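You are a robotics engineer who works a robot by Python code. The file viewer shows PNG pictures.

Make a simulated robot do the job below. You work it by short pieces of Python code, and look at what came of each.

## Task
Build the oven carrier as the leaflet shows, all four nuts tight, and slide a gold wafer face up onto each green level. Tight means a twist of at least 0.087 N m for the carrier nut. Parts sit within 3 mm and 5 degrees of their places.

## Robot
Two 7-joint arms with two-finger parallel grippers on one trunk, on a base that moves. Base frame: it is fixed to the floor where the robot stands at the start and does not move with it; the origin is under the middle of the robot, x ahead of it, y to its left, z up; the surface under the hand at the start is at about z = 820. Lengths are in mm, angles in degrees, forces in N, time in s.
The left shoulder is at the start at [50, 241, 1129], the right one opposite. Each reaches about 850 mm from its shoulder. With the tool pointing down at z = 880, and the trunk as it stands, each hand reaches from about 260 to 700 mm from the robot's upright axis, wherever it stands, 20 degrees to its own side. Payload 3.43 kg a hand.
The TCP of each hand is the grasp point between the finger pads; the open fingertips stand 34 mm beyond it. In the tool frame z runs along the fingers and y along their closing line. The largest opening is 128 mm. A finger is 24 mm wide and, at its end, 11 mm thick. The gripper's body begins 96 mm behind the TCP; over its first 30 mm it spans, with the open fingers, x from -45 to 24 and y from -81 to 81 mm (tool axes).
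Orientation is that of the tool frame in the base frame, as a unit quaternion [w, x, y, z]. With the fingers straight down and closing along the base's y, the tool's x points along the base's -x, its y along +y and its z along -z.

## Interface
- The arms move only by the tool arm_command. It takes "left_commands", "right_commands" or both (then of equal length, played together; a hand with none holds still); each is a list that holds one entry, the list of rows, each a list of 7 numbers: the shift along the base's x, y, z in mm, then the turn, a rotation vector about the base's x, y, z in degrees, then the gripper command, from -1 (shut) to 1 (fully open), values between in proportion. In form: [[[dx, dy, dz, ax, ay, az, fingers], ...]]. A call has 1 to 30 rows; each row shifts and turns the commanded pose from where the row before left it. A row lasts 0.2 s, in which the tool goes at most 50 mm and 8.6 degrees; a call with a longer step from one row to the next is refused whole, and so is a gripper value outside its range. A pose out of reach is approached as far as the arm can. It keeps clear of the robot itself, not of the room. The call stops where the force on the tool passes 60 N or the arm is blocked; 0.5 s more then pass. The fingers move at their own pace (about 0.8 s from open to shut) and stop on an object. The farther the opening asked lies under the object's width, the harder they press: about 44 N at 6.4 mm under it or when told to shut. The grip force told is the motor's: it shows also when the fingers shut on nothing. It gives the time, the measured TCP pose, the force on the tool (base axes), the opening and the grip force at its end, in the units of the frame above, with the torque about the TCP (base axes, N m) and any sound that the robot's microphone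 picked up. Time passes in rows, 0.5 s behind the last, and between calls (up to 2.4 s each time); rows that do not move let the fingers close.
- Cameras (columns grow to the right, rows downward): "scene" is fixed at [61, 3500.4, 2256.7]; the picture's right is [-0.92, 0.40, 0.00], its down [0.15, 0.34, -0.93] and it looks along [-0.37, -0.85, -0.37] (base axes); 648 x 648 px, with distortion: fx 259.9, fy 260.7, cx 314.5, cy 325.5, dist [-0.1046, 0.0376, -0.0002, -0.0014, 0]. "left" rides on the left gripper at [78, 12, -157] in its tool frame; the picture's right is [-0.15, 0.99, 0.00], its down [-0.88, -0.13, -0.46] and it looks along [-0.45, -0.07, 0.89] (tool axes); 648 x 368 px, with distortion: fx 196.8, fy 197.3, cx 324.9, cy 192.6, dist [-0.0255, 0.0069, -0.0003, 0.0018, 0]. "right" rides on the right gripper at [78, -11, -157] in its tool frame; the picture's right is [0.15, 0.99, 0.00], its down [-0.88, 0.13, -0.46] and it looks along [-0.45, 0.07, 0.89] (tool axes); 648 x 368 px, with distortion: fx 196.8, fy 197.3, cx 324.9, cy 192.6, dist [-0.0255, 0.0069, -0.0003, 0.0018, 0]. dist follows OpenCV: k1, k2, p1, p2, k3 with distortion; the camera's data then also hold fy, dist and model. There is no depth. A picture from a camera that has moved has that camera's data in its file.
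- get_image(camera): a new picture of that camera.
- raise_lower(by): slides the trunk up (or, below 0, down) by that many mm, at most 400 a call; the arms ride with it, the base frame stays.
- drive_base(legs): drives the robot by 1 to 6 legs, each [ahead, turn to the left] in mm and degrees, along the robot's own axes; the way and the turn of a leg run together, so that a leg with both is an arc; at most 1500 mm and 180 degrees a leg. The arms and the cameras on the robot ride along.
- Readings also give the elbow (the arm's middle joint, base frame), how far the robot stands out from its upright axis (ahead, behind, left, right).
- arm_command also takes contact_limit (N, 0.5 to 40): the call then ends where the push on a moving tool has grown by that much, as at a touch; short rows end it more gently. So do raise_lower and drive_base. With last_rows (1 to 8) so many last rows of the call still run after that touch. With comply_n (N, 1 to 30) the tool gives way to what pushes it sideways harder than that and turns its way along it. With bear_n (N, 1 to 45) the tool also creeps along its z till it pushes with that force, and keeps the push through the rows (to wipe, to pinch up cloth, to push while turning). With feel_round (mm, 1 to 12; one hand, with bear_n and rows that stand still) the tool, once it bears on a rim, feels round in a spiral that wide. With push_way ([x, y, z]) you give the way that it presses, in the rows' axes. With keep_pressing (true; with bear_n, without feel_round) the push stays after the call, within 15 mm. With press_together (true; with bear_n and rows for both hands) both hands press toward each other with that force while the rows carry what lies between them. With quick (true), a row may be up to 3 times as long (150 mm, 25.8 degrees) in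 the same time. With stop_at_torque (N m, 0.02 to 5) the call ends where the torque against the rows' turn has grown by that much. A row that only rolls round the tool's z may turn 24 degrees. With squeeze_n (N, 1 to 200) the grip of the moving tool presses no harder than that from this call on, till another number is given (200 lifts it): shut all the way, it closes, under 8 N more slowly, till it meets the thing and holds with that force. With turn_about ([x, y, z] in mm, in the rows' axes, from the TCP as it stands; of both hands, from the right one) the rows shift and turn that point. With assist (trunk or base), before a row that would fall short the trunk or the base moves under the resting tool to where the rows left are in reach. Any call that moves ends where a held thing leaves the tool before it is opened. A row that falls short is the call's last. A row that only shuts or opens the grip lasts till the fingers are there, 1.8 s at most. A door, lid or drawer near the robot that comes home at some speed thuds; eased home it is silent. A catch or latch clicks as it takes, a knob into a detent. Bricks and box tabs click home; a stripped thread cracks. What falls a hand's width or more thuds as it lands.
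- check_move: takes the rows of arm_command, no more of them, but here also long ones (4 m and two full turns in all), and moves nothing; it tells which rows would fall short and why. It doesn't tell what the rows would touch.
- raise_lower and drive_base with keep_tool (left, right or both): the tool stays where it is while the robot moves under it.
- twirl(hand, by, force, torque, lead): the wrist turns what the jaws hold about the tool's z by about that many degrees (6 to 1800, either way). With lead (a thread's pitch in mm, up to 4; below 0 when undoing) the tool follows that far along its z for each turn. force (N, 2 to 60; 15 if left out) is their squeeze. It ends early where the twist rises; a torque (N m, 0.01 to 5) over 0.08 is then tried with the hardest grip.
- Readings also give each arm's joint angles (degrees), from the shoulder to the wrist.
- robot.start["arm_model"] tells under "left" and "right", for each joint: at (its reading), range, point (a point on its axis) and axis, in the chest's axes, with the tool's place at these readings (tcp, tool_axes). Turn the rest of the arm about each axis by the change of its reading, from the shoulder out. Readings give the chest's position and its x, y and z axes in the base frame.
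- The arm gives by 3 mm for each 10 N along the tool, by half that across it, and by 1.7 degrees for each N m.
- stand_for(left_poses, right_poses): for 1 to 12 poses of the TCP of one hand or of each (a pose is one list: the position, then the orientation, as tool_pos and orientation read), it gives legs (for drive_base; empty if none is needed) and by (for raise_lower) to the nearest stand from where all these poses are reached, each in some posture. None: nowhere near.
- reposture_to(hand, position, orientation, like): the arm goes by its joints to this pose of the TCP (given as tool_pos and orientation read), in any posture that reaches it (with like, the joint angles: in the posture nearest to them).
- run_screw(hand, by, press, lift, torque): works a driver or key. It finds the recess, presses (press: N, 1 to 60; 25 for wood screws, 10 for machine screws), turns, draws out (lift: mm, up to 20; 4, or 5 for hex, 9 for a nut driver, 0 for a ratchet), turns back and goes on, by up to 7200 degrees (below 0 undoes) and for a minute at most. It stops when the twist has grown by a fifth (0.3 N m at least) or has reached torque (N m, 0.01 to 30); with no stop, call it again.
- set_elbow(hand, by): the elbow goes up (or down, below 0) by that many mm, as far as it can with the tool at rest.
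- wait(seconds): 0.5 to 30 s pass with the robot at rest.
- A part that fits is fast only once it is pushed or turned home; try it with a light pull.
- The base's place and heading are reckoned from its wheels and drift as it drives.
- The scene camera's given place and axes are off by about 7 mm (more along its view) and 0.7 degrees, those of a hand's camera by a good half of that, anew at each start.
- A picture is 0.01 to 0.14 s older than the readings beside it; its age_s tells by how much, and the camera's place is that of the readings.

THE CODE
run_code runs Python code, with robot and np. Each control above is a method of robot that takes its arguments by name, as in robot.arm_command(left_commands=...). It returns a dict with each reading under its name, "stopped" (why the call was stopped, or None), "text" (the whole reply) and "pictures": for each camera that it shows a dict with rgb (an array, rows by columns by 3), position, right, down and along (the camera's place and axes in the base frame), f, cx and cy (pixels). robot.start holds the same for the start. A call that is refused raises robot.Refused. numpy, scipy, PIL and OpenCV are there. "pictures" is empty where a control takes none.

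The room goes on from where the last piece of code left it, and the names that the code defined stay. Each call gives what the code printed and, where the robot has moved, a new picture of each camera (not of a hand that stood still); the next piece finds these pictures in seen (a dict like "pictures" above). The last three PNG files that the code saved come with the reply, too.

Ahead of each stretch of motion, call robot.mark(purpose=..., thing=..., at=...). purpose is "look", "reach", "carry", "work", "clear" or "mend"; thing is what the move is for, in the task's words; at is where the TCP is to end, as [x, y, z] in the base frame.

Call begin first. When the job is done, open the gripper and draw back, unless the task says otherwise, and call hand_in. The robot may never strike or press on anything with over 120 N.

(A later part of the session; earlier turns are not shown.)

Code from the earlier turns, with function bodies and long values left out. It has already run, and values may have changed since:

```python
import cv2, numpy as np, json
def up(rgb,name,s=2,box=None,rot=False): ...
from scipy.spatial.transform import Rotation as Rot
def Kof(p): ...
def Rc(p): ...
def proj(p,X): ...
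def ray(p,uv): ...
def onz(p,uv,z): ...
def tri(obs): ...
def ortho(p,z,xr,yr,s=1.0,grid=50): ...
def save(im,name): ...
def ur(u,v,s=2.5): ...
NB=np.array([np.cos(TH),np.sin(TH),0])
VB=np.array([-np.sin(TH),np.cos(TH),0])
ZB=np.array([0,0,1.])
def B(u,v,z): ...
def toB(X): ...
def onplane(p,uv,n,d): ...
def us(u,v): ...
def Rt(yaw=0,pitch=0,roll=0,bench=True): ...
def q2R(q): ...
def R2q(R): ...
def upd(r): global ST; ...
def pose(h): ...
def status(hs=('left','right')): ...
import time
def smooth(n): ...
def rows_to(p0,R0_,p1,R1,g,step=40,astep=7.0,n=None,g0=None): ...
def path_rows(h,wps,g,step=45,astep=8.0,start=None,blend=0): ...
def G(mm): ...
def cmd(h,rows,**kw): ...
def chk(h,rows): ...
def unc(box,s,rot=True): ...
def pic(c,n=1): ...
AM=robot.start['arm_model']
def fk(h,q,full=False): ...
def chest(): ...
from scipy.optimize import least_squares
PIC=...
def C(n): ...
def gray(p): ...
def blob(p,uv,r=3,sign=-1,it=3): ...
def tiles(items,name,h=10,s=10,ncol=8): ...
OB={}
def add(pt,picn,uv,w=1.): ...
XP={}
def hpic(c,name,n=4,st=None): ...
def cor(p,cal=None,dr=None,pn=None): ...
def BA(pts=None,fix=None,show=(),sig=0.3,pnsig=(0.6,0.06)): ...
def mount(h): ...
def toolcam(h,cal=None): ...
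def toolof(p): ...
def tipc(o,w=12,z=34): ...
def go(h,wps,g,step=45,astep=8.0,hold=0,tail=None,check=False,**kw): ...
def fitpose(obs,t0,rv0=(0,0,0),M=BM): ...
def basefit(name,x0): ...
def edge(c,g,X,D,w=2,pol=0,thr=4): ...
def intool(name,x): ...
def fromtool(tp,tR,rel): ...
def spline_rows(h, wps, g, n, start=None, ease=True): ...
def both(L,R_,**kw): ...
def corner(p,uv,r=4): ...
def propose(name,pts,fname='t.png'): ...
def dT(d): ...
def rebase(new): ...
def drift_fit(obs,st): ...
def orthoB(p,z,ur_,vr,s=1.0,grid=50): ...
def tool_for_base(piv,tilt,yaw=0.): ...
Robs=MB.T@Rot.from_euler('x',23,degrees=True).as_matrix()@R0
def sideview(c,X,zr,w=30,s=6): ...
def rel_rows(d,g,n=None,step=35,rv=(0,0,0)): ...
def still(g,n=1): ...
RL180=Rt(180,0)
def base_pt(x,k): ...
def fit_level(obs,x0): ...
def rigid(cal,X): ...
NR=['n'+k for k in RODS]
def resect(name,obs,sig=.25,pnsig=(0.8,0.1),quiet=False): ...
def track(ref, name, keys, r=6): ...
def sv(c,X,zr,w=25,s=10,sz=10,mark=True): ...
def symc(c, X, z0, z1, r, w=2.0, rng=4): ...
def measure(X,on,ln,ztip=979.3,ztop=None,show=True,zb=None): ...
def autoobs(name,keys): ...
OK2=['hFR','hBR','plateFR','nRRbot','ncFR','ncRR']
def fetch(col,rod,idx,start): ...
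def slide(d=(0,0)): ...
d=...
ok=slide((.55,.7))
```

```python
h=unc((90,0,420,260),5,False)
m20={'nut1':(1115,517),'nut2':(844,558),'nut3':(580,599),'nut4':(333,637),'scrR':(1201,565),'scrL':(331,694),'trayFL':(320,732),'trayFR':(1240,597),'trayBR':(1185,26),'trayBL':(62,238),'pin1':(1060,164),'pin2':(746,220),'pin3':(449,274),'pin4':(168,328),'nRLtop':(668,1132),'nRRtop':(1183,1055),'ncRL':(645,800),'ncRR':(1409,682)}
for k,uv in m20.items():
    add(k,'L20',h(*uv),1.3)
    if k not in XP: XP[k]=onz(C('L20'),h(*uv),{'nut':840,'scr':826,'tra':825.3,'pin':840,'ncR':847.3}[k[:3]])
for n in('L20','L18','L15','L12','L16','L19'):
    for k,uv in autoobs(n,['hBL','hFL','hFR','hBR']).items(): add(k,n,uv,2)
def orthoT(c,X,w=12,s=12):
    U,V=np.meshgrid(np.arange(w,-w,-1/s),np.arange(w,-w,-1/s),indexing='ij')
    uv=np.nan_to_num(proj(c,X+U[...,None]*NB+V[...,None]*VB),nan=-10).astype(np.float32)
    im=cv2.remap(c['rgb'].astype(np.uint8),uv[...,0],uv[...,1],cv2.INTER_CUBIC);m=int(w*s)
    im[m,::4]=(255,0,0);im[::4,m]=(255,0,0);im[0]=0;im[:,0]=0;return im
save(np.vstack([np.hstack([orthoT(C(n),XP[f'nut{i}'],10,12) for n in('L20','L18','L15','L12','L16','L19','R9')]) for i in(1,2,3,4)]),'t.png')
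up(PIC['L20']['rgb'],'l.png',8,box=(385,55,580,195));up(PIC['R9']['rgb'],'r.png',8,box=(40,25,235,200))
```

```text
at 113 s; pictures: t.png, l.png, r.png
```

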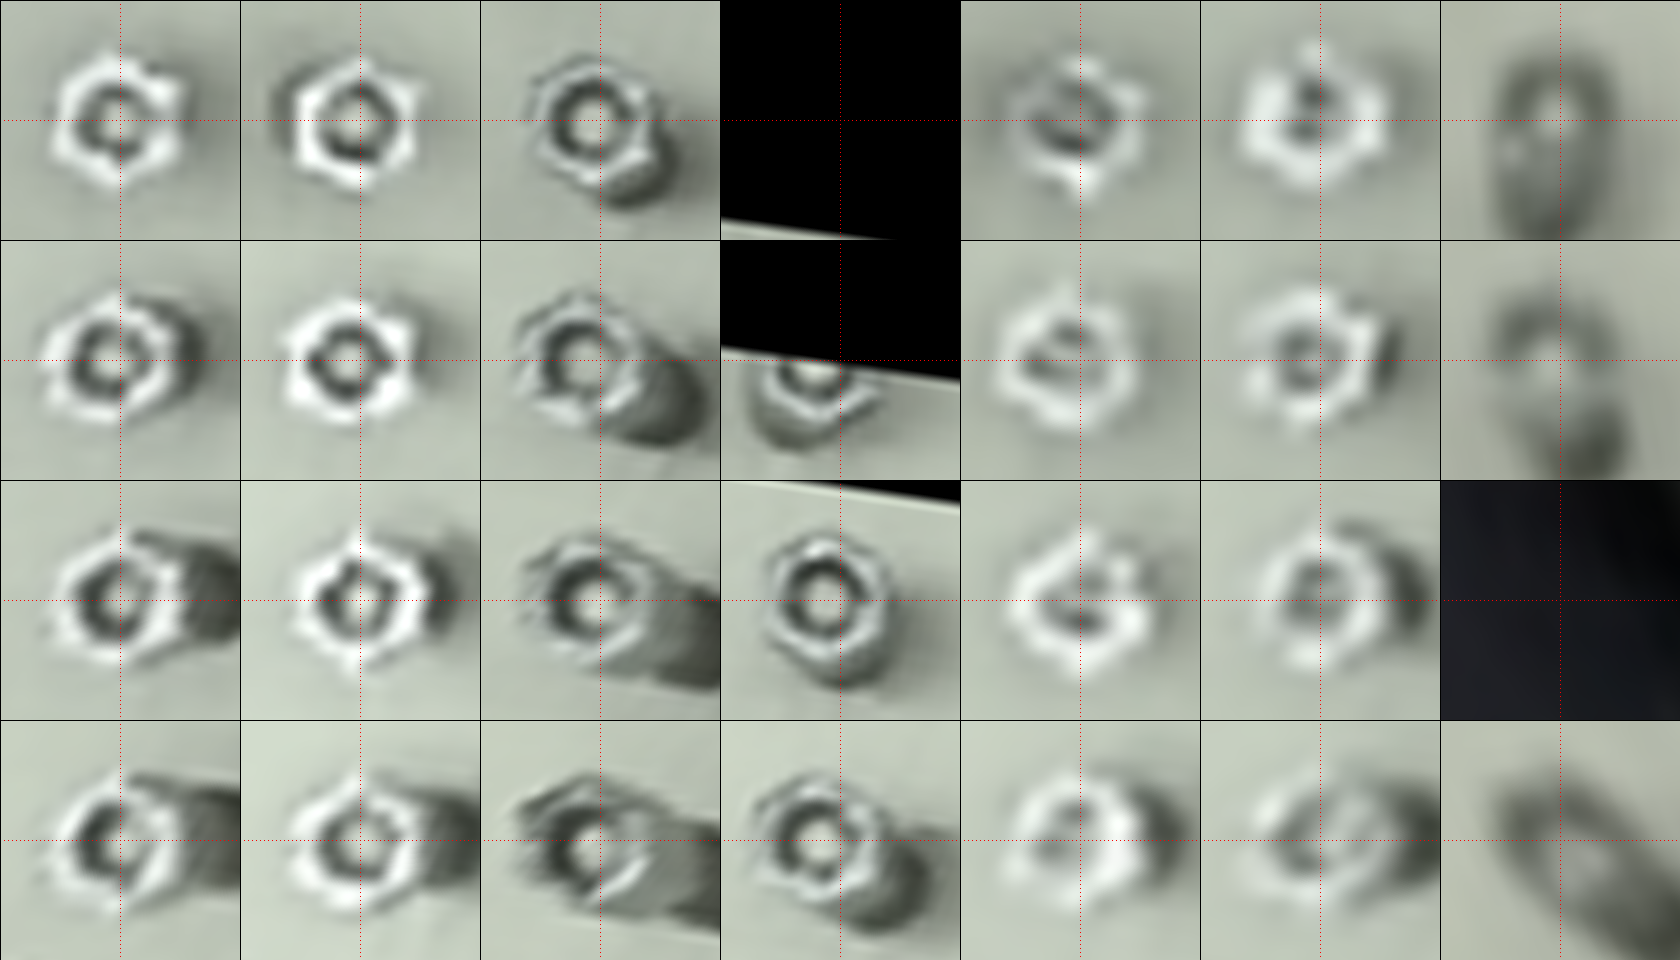

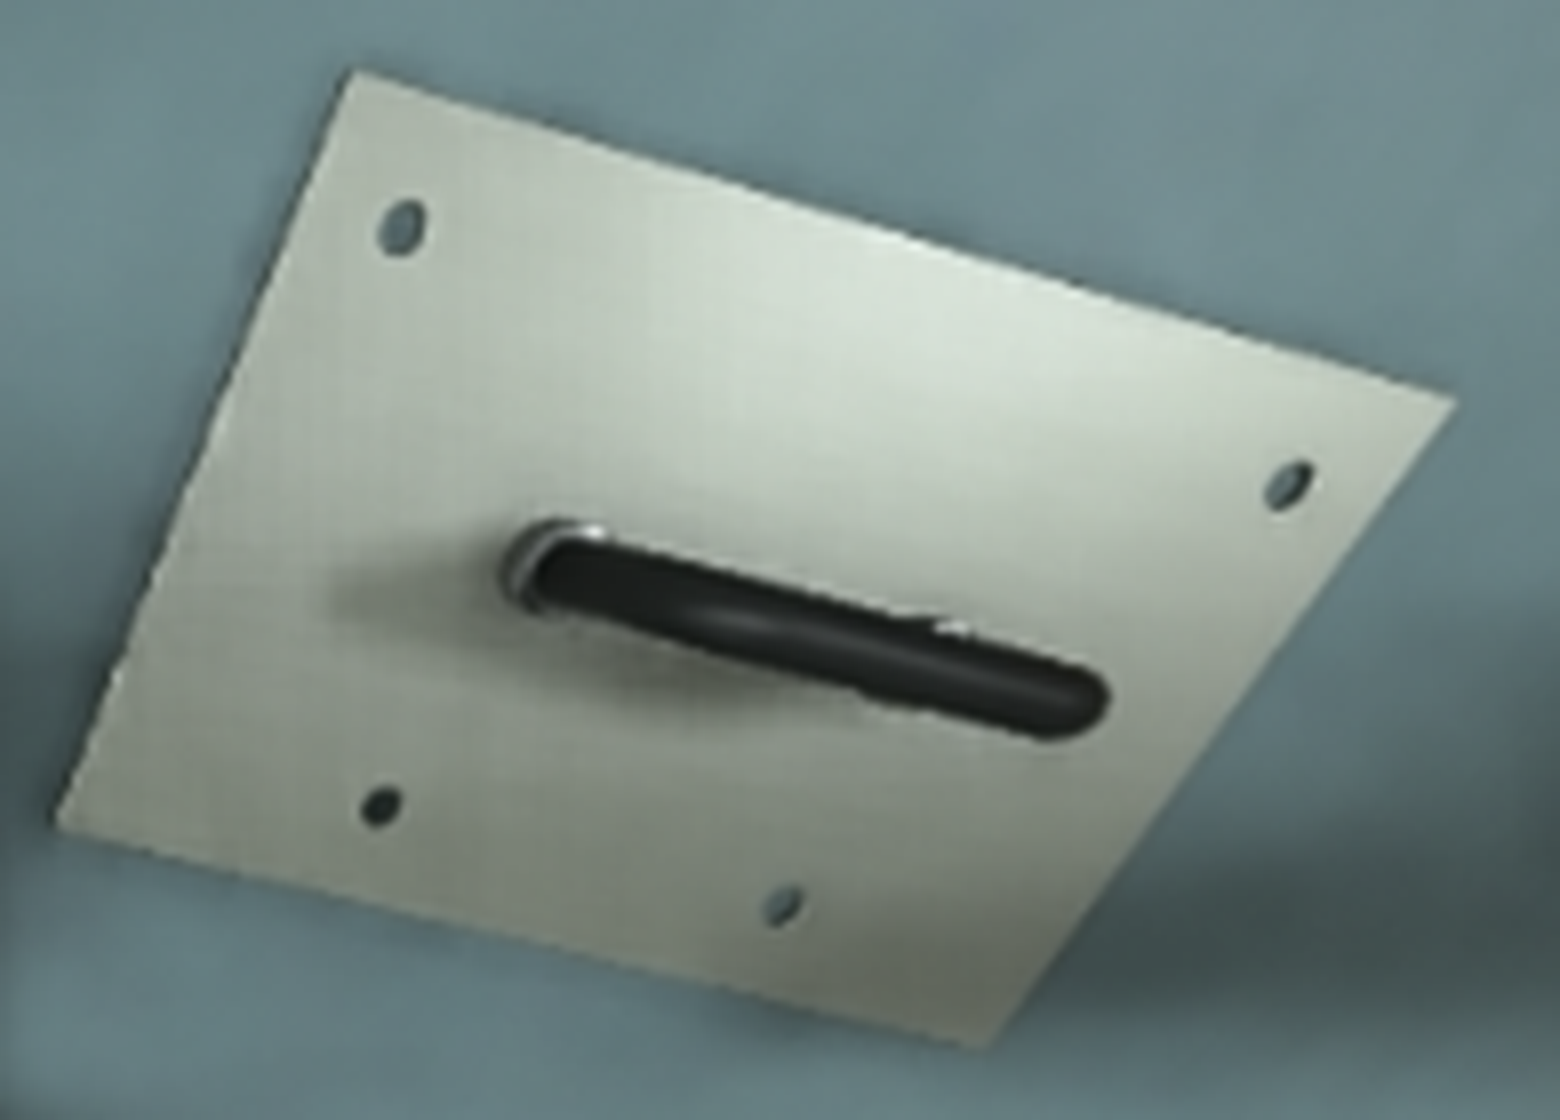

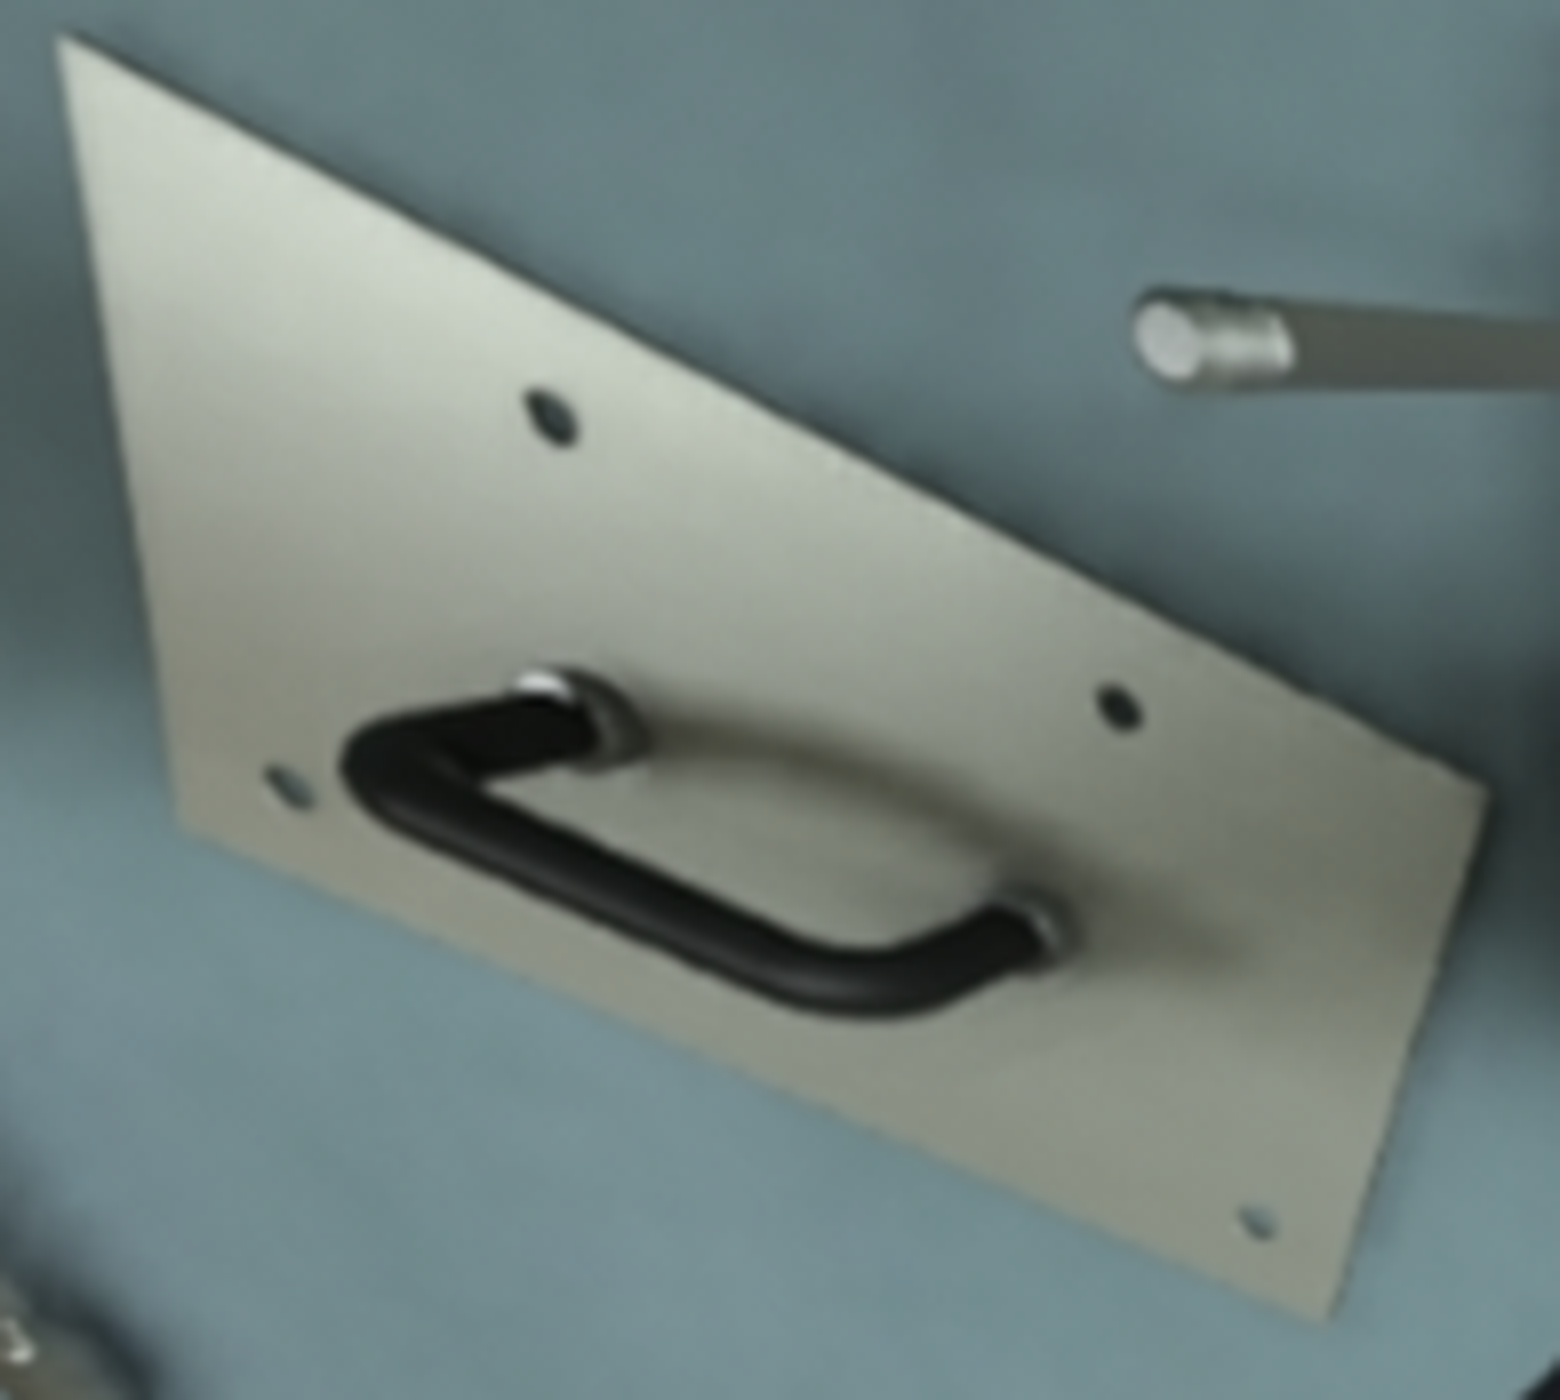

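```python
tab={1:{'L20':(116,120),'L18':(117,122),'L15':(112,120),'L16':(117,122),'L19':(113,118),'R9':(116,118)},
2:{'L20':(112,121),'L18':(109,121),'L15':(103,120),'L16':(106,120),'L19':(110,121),'R9':(115,118)},
3:{'L20':(117,120),'L18':(119,120),'L15':(112,120),'L12':(105,118),'L16':(120,122),'L19':(121,118)},
4:{'L20':(117,121),'L18':(119,122),'L15':(112,122),'L12':(101,120),'L16':(116,122),'L19':(123,119)}}
for i in tab:
    for n,(a,b) in tab[i].items(): add(f'nut{i}',n,proj(C(n),XP[f'nut{i}']-(a-120)/12*VB-(b-120)/12*NB),0.7 if n=='R9' else 1.5)
def quadcorners(name,keys,w=2.5):
    # corners of a flat quadrilateral from its edges
    c=C(name);g=gray(c);L=[]
    for i in range(4):
        A,Bq=XP[keys[i]],XP[keys[(i+1)%4]];pts=[]
        for s in np.linspace(.05,.95,30):
            m=edge(c,g,A+(Bq-A)*s,Bq-A,w)
            if m and m[0][1]<236: pts.append(cv2.undistortPoints(m[0].reshape(1,1,2),Kof(c),c['dist'])[0,0])
        L.append(cv2.fitLine(np.array(pts,np.float32)*1000,cv2.DIST_WELSCH,0.5,1e-4,1e-4).ravel() if len(pts)>=10 else None)
    out={}
    for i in range(4):
        a,b=L[i-1],L[i]
        if a is None or b is None: continue
        t=np.linalg.solve(np.array([a[:2],-b[:2]]).T,b[2:]-a[2:]);q=(a[2:]+a[:2]*t[0])/1000
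        uv=proj(c,c['position']+100*(np.r_[q,1]@Rc(c)))
        if np.linalg.norm(uv-proj(c,XP[keys[i]]))<3: out[keys[i]]=uv
    return out
TR=['trayFL','trayFR','trayBR','trayBL']
for n in('L20','L18','L19','L16'):
    for k,uv in quadcorners(n,TR).items(): add(k,n,uv,1.3)
for n,keys in {'L15':['nRLtop','nRRtop'],'L12':['nRLtop','nRRtop','nFRtop']}.items(): print(n,{k:proj(C(n),XP[k]) for k in keys})
h=unc((330,25,570,200),7,False)
for k,uv in {'nRLtop':(333,346),'nRRtop':(1480,152),'nFRtop':(1590,1128),'ncRR':(1101,66),'ncFR':(942,975)}.items(): add(k,'L12',h(*uv),1.3)
t0=time.time();BA(show=NR+['hBL','hFL','hFR','hBR','nut1','nut2','nut3','nut4']+TR,pnsig=(0.8,0.1));print(time.time()-t0)
h=unc((40,25,235,200),8,False);c=C('R9')
f1,f2=onz(c,h(577,714),826.5),onz(c,h(1022,928),826.5);print(toB(f1),toB(f2),np.linalg.norm(f1-f2))
Hc=np.mean([XP[k] for k in('hBL','hFL','hFR','hBR')],0);ax=XP['hBL']-XP['hBR']+XP['hFL']-XP['hFR'];ax/=np.linalg.norm(ax);nn=np.cross(ax,ZB)
mid=(f1+f2)/2;print('mid',toB(mid),'holes centre',toB(Hc),'along',(mid-Hc)@ax,'across',(mid-Hc)@nn,'angle',np.degrees(np.arctan2(toB(ax)[0],toB(ax)[1])))
print('bar',toB(onplane(c,[h(500,840),h(740,955),h(609,862),h(590,917)],nn,nn@mid)))
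```

```text
L15 {'nRLtop': array([102.55, 127.61]), 'nRRtop': array([234.05, 103.65])}
L12 {'nRLtop': array([377.09,  72.02]), 'nRRtop': array([539.33,  45.14]), 'nFRtop': array([557.4 , 184.52])}
cal {'left': array([-1.64, -2.97, -5.71, -0.18,  0.28, -0.31]), 'right': array([ 3.25, -0.49, -2.87, -0.09,  0.04,  0.32])} 
sd [0.48 0.73 0.97 0.06 0.06 0.07 0.72 0.87 1.02 0.07 0.07 0.08] 
drift {0: array([14.69, -8.41, -0.73]), 1: array([12.62,  1.05,  0.22]), 2: array([0., 0., 0.])}
P0L rms 0.18 pn [ 0.25 -0.06  0.42  0.    0.05  0.02] []
L1 rms 0.11 pn [-0.23 -0.43 -0.51 -0.03  0.05  0.  ] []
R2 rms 0.14 pn [-0.93  0.04 -0.17 -0.03 -0.02  0.04] []
AL rms 0.22 pn [-0.18 -0.68  0.16 -0.04  0.01  0.01] []
R1 rms 0.3 pn [ 0.15 -0.16 -0.16  0.02  0.02  0.01] []
P0R rms 0.32 pn [-0.21  0.03  0.12 -0.    0.04 -0.01] [('tab', array([-1.  ,  0.15]))]
R6 rms 0.14 pn [ 0.1  -0.04  0.65 -0.02 -0.07  0.02] []
AR rms 0.28 pn [ 0.59  0.19 -0.22 -0.01 -0.01 -0.04] [('trayFR', array([ 0.91, -0.17]))]
R5 rms 0.2 pn [ 0.63  0.54  0.16  0.01 -0.08  0.03] []
L5 rms 0.2 pn [-0.3   0.53  0.18  0.08  0.02 -0.01] []
L6 rms 0.24 pn [-0.45 -0.2  -0.44  0.01 -0.05 -0.05] []
R7 rms 0.1 pn [ 0.04 -0.21  0.78 -0.02 -0.03 -0.04] []
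L7 rms 0.04 pn [-0.44  0.41  0.76  0.02  0.05  0.02] []
L9 rms 0.02 pn [ 1.54  0.76 -0.88  0.04 -0.07  0.04] []
L4 rms 0.24 pn [-0.05  0.49 -0.08  0.09  0.02 -0.04] []
R9 rms 0.15 pn [-0.7  -0.02  0.04  0.01  0.05 -0.06] []
L10 rms 0.24 pn [-0.42 -0.15 -0.04  0.07  0.05 -0.05] []
L20 rms 0.48 pn [-0.13  0.24  0.38 -0.05 -0.09  0.03] [('nRRtop', array([0.12, 2.64]))]
L18 rms 0.1 pn [ 0.03 -1.94  0.09 -0.02 -0.1  -0.03] []
L19 rms 0.08 pn [-0.36 -0.67  0.61 -0.03  0.01  0.02] []
L16 rms 0.07 pn [-0.11  0.68  0.04  0.03  0.05 -0.03] []
O1 rms 0.19 pn [-0.06  0.43 -1.21  0.02  0.07  0.05] []
L15 rms 0.05 pn [ 0.41  0.15  0.18 -0.01 -0.02  0.03] []
L12 rms 0.24 pn [ 1.49 -0.55 -1.27 -0.05  0.13  0.01] []
nRLtop [570.66 551.1  978.96] sd [0.5  0.5  1.13]
nRRtop [571.61 467.05 979.  ] sd [0.53 0.54 1.13]
nFRtop [485.14 426.22 978.8 ] sd [0.61 0.62 1.12]
nFLbot [483.47 590.59 847.63] sd [0.7  0.79 1.42]
nRLbot [570.8  551.16 846.7 ] sd [0.55 0.54 1.39]
nRRbot [571.63 467.05 847.16] sd [0.57 0.57 1.35]
nFRbot [485.1  426.16 847.3 ] sd [0.63 0.65 1.31]
hBL [645.53 318.36 824.49] sd [0.62 0.67 1.19]
hFL [550.19 311.73 824.25] sd [0.64 0.68 1.19]
hFR [520.13 233.37 824.28] sd [0.72 0.77 1.19]
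hBR [586.76 164.56 824.44] sd [0.78 0.85 1.2 ]
nut1 [644.26 474.15 840.8 ] sd [0.52 0.53 1.27]
nut2 [644.7  543.97 840.79] sd [0.51 0.5  1.29]
nut3 [645.26 613.95 840.92] sd [0.52 0.51 1.29]
nut4 [645.9  683.53 840.87] sd [0.57 0.61 1.34]
trayFL [621.77 713.48 825.91] sd [0.55 0.63 1.3 ]
trayFR [619.69 444.88 825.44] sd [0.55 0.56 1.25]
trayBR [738.25 444.09 826.52] sd [0.58 0.59 1.28]
trayBL [739.51 711.81 827.69] sd [0.85 0.79 1.64]
36.23079872131348
[564.63 221.86 826.5 ] [590.49 287.83 826.5 ] 70.86014075684513
mid [577.56 254.85 826.5 ] holes centre [575.65 257.01 824.37] along -1.3362867261054237 across 2.5491067984879425 angle 20.94020507493784
bar [[572.62 241.93 864.67]
 [584.71 273.55 866.1 ]
 [576.05 250.9  858.64]
 [579.19 259.12 872.41]]
at 113 s; pictures: none, as the robot has not moved
```

```python
del OB['nRRtop']['L20']
XP['nFLtop']=np.r_[XP['nFLbot'][:2],978.9]
RT={k:XP['n'+k+'top'].copy() for k in('FL','FR','RL','RR')}
HP={'FL':XP['hBR'],'FR':XP['hBL'],'RL':XP['hFR'],'RR':XP['hFL']}
def fit2(A,Bp):
    A=np.array(A)[:,:2];Bp=np.array(Bp)[:,:2];a=A-A.mean(0);b=Bp-Bp.mean(0)
    th=np.arctan2((a[:,0]*b[:,1]-a[:,1]*b[:,0]).sum(),(a*b).sum());R=np.array([[np.cos(th),-np.sin(th)],[np.sin(th),np.cos(th)]])
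    return np.degrees(th),Bp.mean(0)-A.mean(0),a@R.T-b
print(fit2([HP[k] for k in RT],[RT[k] for k in RT]))
Rc0=np.mean(list(RT.values()),0);print(toB(Rc0))
gpl=Hc+1.5*nn;gpl[2]=868
def longrows(h,wps):
    p,R=pose(h);rows=[]
    for p1,R1 in wps:
        rows.append([*map(float,p1-p),*map(float,Rot.from_matrix(R1@R.T).as_rotvec(degrees=True)),0.]);p,R=p1,R1
    return robot.check_move(**{h+'_commands':[rows]})['text']
pl=B(527,508.7,1017)
print('R',longrows('right',[(gpl+[0,0,80],Rt(-110.9)),(gpl,Rt(-110.9)),(gpl+[0,0,180],Rt(-150)),(pl+[0,0,30],Rt(-269.5)),(pl,Rt(-269.5))]))
def ik(h,p,R,q0,wq=.02,c=None):
    c,Cx=c or chest();pt=Cx.T@(p-c);Rt_=Cx.T@R;rg=np.array(AM[h]['range'])
    def res(q):
        a,b=fk(h,q);return np.r_[a-pt,Rot.from_matrix(b@Rt_.T).as_rotvec(degrees=True)*5,(q-q0)[:6]*wq]
    S=least_squares(res,np.clip(q0,rg[:,0]+.1,rg[:,1]-.1),bounds=(rg[:,0],rg[:,1]));return S.x.round(0),np.abs(S.fun[:6]).max().round(1)
print(ik('right',pl,Rt(-269.5),np.array([100,-5,-105,90,-85,78,160.])))
print(ik('right',gpl,Rt(-110.9),np.array([91,40,-105,110,-88,70,0.])))
print(ik('left',gpl,Rt(249.1),np.array([90,0,-108,80,-84,70,160.])))
print(ik('left',pl,Rt(90.5),np.array([105,30,-105,110,-80,78,0.])))
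```

```text
(np.float64(-158.4988064228549), array([ 56.86, 249.87]), array([[ 0.07,  0.07],
       [-0.03, -0.18],
       [ 0.05, -0.04],
       [-0.09,  0.15]]))
[527.72 508.74 978.92]
R right hand would fall short: row 4, 5 (row 4: the arm would meet the other arm; short by 150.0 mm and 69.0 degrees; the last pose is in reach with the trunk moved by -250.0 mm; with assist the robot looks for a place from which the rows are in reach)
(array([ 119.,   -9., -116.,   85.,  -56.,   66.,  172.]), np.float64(0.0))
(array([  88.,   37., -111.,  105.,  -98.,   69.,    3.]), np.float64(0.0))
(array([  84.,  -21., -110.,   54.,  -84.,   73.,  141.]), np.float64(0.0))
(array([ 107.,   31., -104.,  114.,  -79.,   79.,  -12.]), np.float64(0.0))
at 113 s; pictures: scene
```

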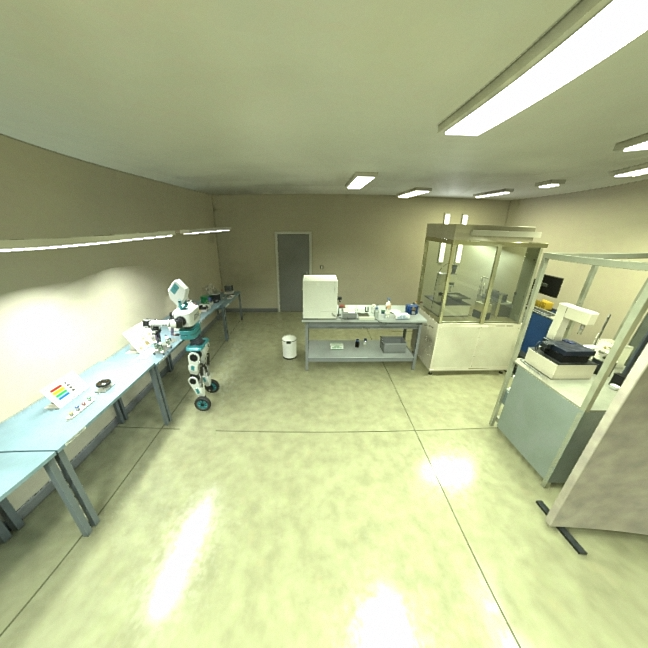

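```python
tp,tR=toolof(PIC['L20']);tb=toB(tp);gb=toB(gpl)
YP=249.06
robot.mark(purpose='clear',thing='column 4',at=list(map(float,B(tb[0],tb[1],1030))))
r=cmd('left',still(G(48),2))
LL=spline_rows('left',[(B(tb[0],tb[1],1000),RL180),(B(tb[0],tb[1]-12,1035),RL180),(B(574,370,1035),Rt(212)),(B(gb[0],gb[1]+10,985),Rt(YP-3)),(B(gb[0],gb[1],935),Rt(YP))],G(44),17,start=(tp,tR))+still(G(44),2)
RR=spline_rows('right',[(B(490,65,965),Robs)],G(8),8)
t=both(LL,RR,check=True);print(len(LL),t)
if 'every row' in t:
    robot.mark(purpose='reach',thing='top plate (its handle)',at=list(map(float,gpl)))
    r=both(LL,RR);status()
    hpic('left','L21',4);o=autoobs('L21',['hBL','hFL','hFR','hBR']);tiles([(k,PIC['L21'],v) for k,v in o.items()],'t.png')
```

```text
19 every row is in reach
left B [576.98 257.21 933.7 ] z [ 0. -0. -1.] x [ 0.36  0.93 -0.  ] F [ 0.53 -0.21 -0.1 ] M [0.04, 0.02, -0.03] open 43.9 gf 0.0 q [87.5, -17.9, -99.5, 59.5, -87.6, 81.0, 143.9]
right B [489.58  64.61 967.7 ] z [ 0.    0.39 -0.92] x [-1.    0.01  0.  ] F [-0.6   0.61 -0.5 ] M [-0.02, 0.01, 0.01] open 8.0 gf 0.1 q [90.4, 94.1, -99.5, 119.7, -73.4, 71.8, -156.0]
t 118.0 stopped None base [292.7, 306.7, -21.2] chest [292.0, 304.5, 1230.7]
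at 118 s; pictures: scene, right, left, t.png
```

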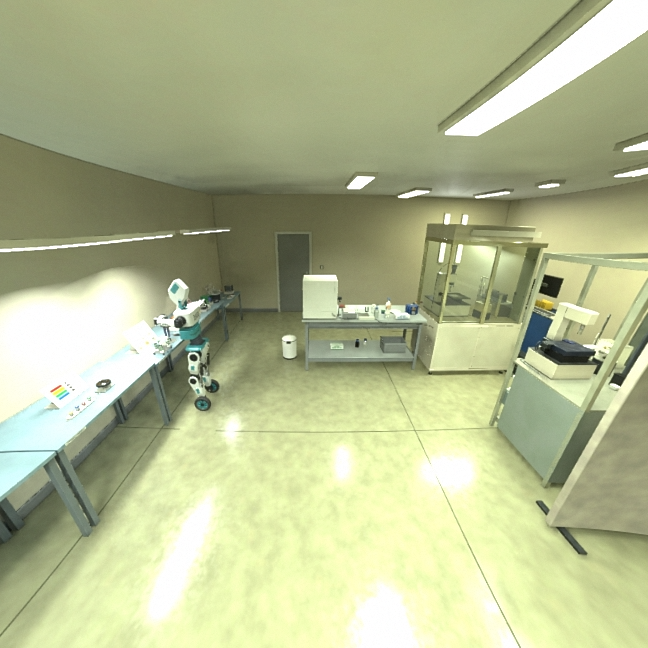

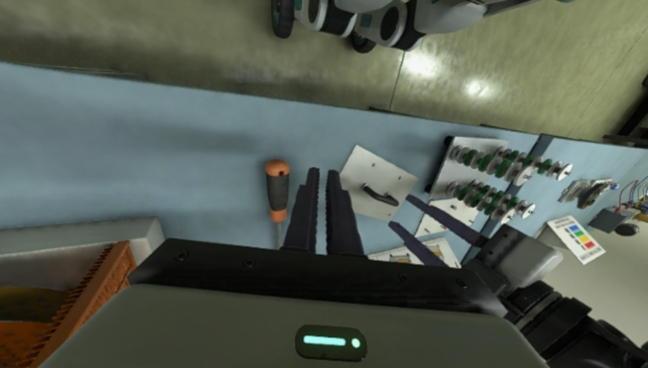

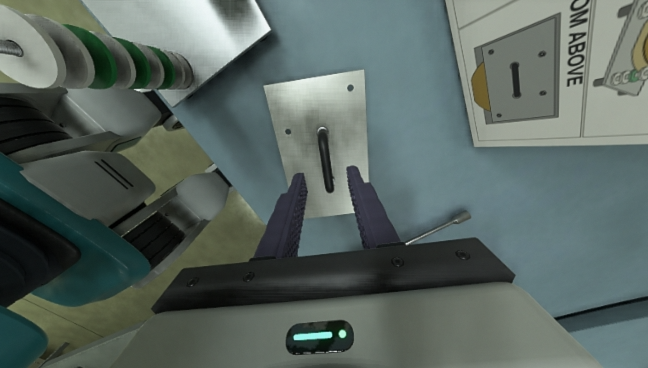

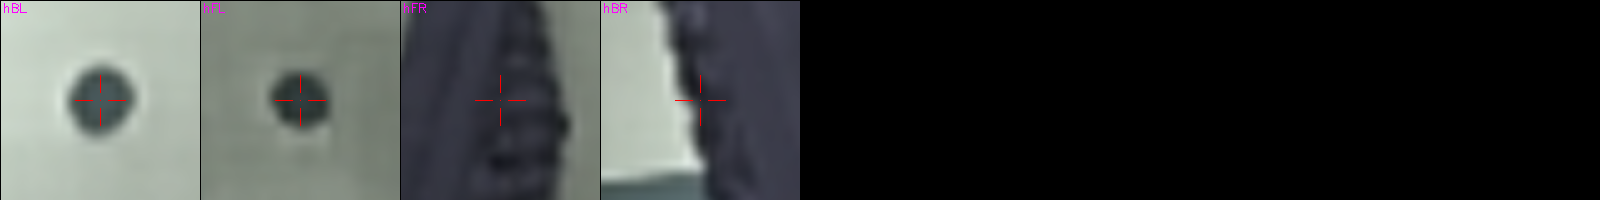

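```python
o={k:o[k] for k in('hBL','hFL')};c=resect('L21',o)
tp,tR=toolof(PIC['L21']);g=gray(c)
E=[]
for s in np.linspace(-20,20,9):
    X=gpl+ax*s;X[2]=865.5;a=edge(c,g,X+nn*5.3,ax,3);b=edge(c,g,X-nn*5.3,ax,3)
    if a and b: E.append([s,(onz(c,(a[0]+b[0])/2,865.5)-X)@nn,np.linalg.norm(onz(c,a[0],865.5)-onz(c,b[0],865.5))])
E=np.array(E);print(E.T);off=np.median(E[:,1])
gp2=gpl+nn*off;print(toB(gp2-tp),Rot.from_matrix(Rt(YP)@tR.T).as_rotvec(degrees=True))
rows=spline_rows('left',[(gp2,Rt(YP))],G(30),5,start=(tp,tR))+still(G(30))
t=chk('left',rows);print(t)
if 'every row' in t and abs(off)<4:
    r=cmd('left',rows);status(['left']);hpic('left','L22',4)
    r=cmd('left',still(-1));status(['left']);hpic('left','L23',4)
```

```text
L21 pn [-0.68  0.05  0.26  0.    0.05 -0.01] res 0.11
[[-20.   -15.   -10.    -5.     0.     5.    10.    15.    20.  ]
 [  0.99   2.18   1.07   1.13   1.06   1.21   1.06   1.18   1.17]
 [ 11.31  13.25  11.53  11.59  11.21  11.45  11.07  11.29  11.08]]
[  1.41  -0.08 -65.98] [ 0.31  0.04 -0.12]
left hand would fall short: row 2, 3, 4, 5 (row 2: the arm would meet the robot's body; short by 15.0 mm and 0.0 degrees; the last pose is in reach with the trunk moved by -100.0 mm; with assist the robot looks for a place from which the rows are in reach)
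at 118 s; pictures: scene
```

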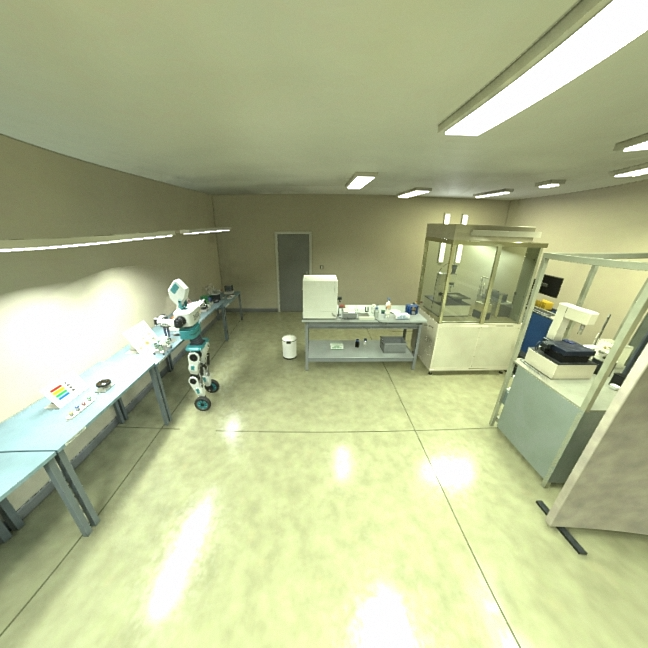

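```python
r=upd(robot.raise_lower(by=-66,keep_tool='right'));status()
c=hpic('left','L22',4);c=resect('L22',autoobs('L22',['hBL','hFL']));tp,tR=toolof(PIC['L22']);d=gp2-tp;print(toB(d))
if not r['stopped'] and np.linalg.norm(d)<6:
    d[2]=max(d[2],0)
    r=cmd('left',[[*map(float,d),0,0,0,G(22)]]+still(-1,4));status(['left']);hpic('left','L23',6)
    up(PIC['L23']['rgb'],'l.png',4,box=(200,40,460,270))
```

```text
left B [576.4 256.3 867.4] z [ 0. -0. -1.] x [ 0.36  0.93 -0.  ] F [-0.12  0.27 -0.3 ] M [0.02, 0.01, 0.0] open 43.9 gf 0.2 q [88.2, -17.9, -99.5, 59.8, -87.0, 81.1, 144.0]
right B [490.29  64.48 967.8 ] z [-0.    0.39 -0.92] x [-1.  0.  0.] F [-0.56 -0.46 -0.3 ] M [0.0, 0.0, -0.03] open 8.0 gf 0.1 q [95.8, 94.5, -90.6, 120.1, -67.6, 83.7, -151.6]
t 119.7 stopped None base [292.6, 306.7, -21.2] chest [292.1, 305.1, 1161.0]
L22 pn [ 0.11 -0.34  5.6  -0.02  0.    0.05] res 3.56
[ 2.63  0.49 -7.3 ]
at 120 s; pictures: scene, left
```

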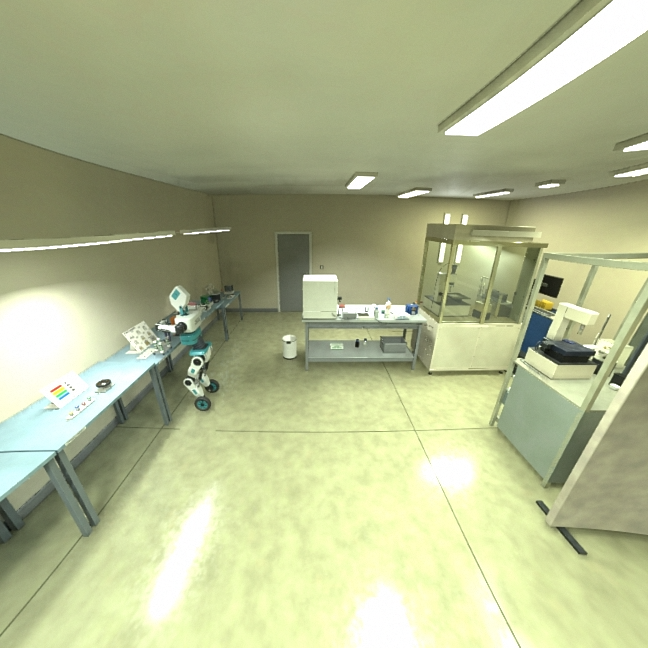

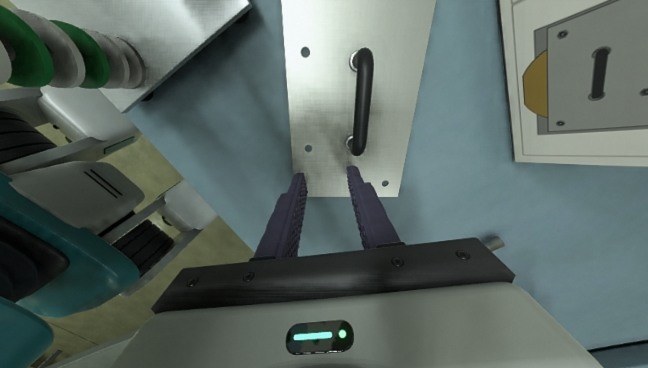

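```python
print(r['text'])
PIC['L22']['pn']=np.zeros(6)
cl=hpic('left','L23',4);cr=hpic('right','O11',4)
def over(c,keys,s=2):
    im=cv2.resize(c['rgb'],None,fx=s,fy=s,interpolation=cv2.INTER_CUBIC)
    for k in keys:
        uv=proj(c,XP[k])
        if np.all(np.isfinite(uv)) and abs(uv).max()<2000:
            q=tuple(int(v) for v in (uv+.5)*s);cv2.drawMarker(im,q,(255,0,0),0,8);cv2.putText(im,k,(q[0]+4,q[1]-4),0,.4,(255,255,0))
    return im
K=['hBL','hFL','hFR','hBR','plateBL','plateFL','plateFR','plateBR','ncFR','ncRR','leafBR','nFRbot']
save(np.vstack([over(cl,K),over(cr,K)]),'l.png')
print(toB(cl['position']),toB(C('L22')['position']))
up(PIC['L22']['rgb'],'t.png',2)
```

```text
clock: 119.7
left_tool_pos: [630.8, 4.1, 867.4]
left_orientation: [0.003, 0.922, 0.387, 0.0]
left_ft_force: [0.0, 0.3, -0.3]
left_moment: [0.02, 0.01, 0.0]
left_opening: 43.9
left_grip_force: 0.2
left_joint angles: [88.2, -17.9, -99.5, 59.8, -87.0, 81.1, 144.0]
left_elbow: [654.1, 302.6, 1148.1]
right_tool_pos: [475.1, -137.2, 967.8]
right_orientation: [0.04, 0.203, 0.959, 0.195]
right_ft_force: [-0.7, -0.2, -0.3]
right_moment: [0.0, 0.0, -0.03]
right_opening: 8.0
right_grip_force: 0.1
right_joint angles: [95.8, 94.5, -90.6, 120.1, -67.6, 83.7, -151.6]
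right_elbow: [138.6, -225.7, 1161.7]
trunk travel left (down, up): [-335.0, 66.0]
robot x, y, heading: [292.6, 306.7, -21.2]
stands out: [491.0, 280.0, 305.0, 611.0]
chest position: [292.1, 305.1, 1161.0]
chest axes: [[0.934, -0.3572, 0.0003], [0.3572, 0.934, 0.0], [-0.0002, 0.0001, 1.0]]
[ 614.21  330.87 1030.2 ] [ 614.21  330.87 1030.2 ]
at 120 s; pictures: l.png, t.png
```

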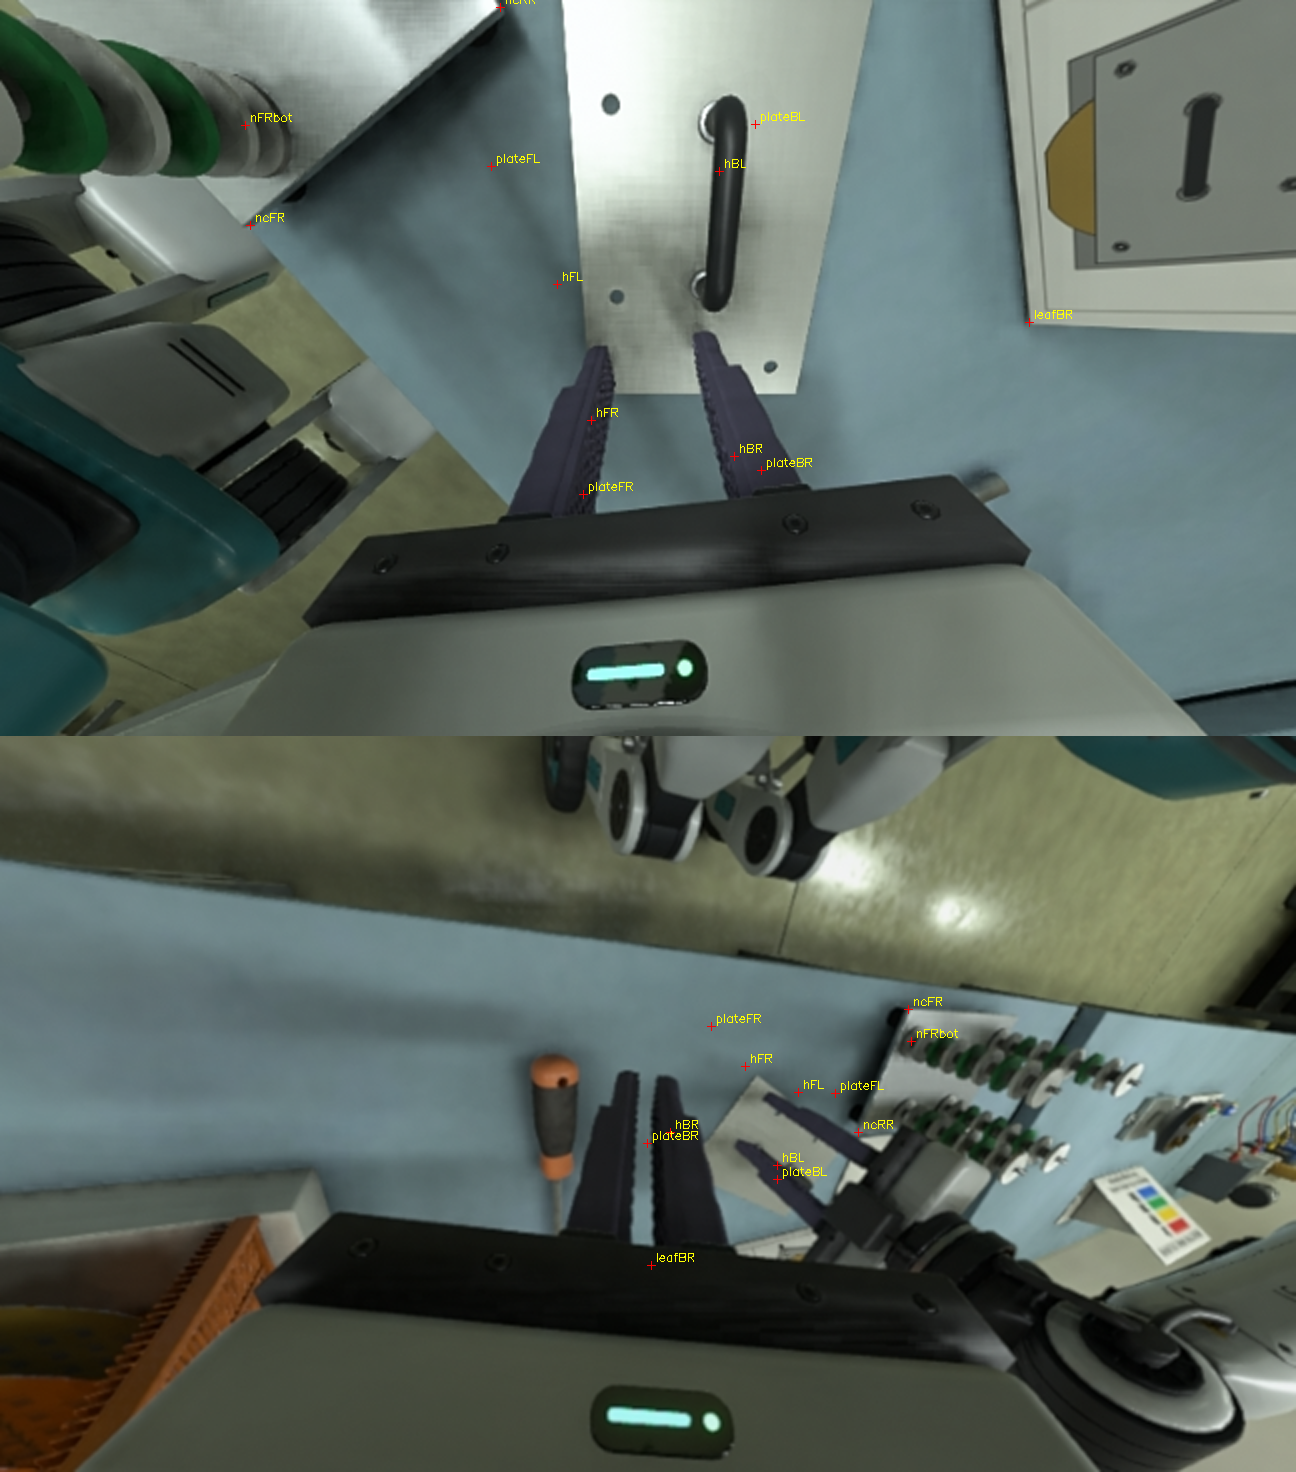

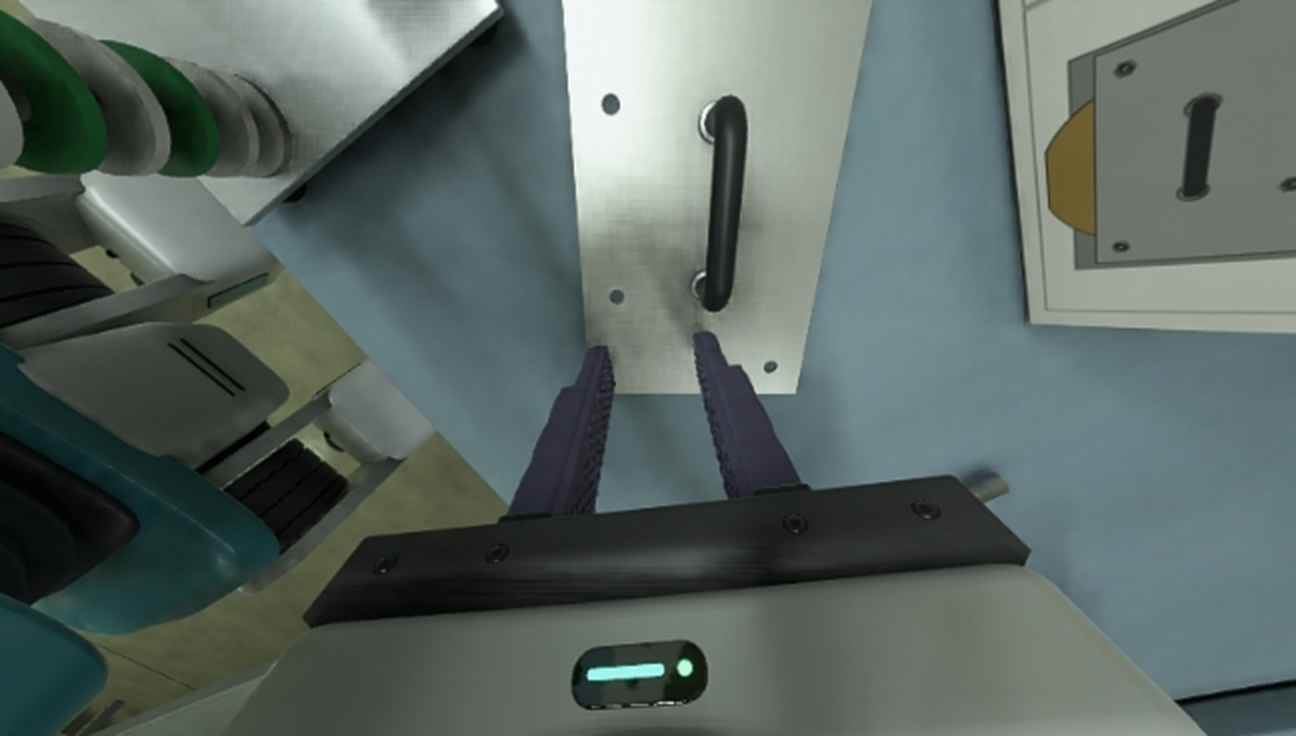

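```python
c=resect('L23',{'ncFR':(123.3,112.6),'ncRR':(251.7,3.0),'leafBR':(514.8,161.3)})
newh={k:onz(c,blob(c,uv,6),824.3) for k,uv in {'hFL':(305.3,52),'hFR':(308.3,148),'hBR':(385,183.3)}.items()}
th,dt,e=fit2([XP[k] for k in newh],[newh[k] for k in newh]);print(th,toB(np.r_[dt,0]),e)
A0=np.mean([XP[k] for k in newh],0);A1=np.mean(list(newh.values()),0);Z=Rot.from_euler('z',th,degrees=True).as_matrix()
mv=lambda X:Z@(X-A0)+np.r_[A1[:2],A0[2]]
for k in['hBL','hFL','hFR','hBR','plateBL','plateFL','plateFR','plateBR']: XP['m'+k]=mv(XP[k]);print(k,toB(XP['m'+k]))
gp3=mv(gp2);YP3=YP+th;print(toB(gp3),YP3)
save(np.vstack([over(c,['m'+k for k in K[:8]]),over(C('O11'),['m'+k for k in K[:8]])]),'l.png')
tp,tR=toolof(PIC['L23'])
rows=spline_rows('left',[(tp+[0,0,42],tR),(gp3*.35+tp*.65+[0,0,56],Rt(YP+th*.5)),(gp3+[0,0,52],Rt(YP3))],G(50),8,start=(tp,tR))
print(chk('left',rows+rel_rows([0,0,-52],G(40))))
```

```text
L23 pn [-0.43  0.96 -1.21 -0.1  -0.1   0.04] res 1.44
-8.23303199123666 [53.71 53.98  0.  ] [[ 0.03  0.  ]
 [-0.05  0.04]
 [ 0.02 -0.04]]
hBL [710.   358.16 824.49]
hFL [614.69 365.24 824.25]
hFR [573.72 292.   824.28]
hBR [629.81 214.36 824.44]
plateBL [733.38 363.98 822.3 ]
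plateFL [627.12 424.16 822.7 ]
plateFR [530.16 250.   824.34]
plateBR [637.55 191.29 822.29]
[634.36 306.16 868.  ] 240.82696800876334
every row is in reach
at 120 s; pictures: scene, l.png
```

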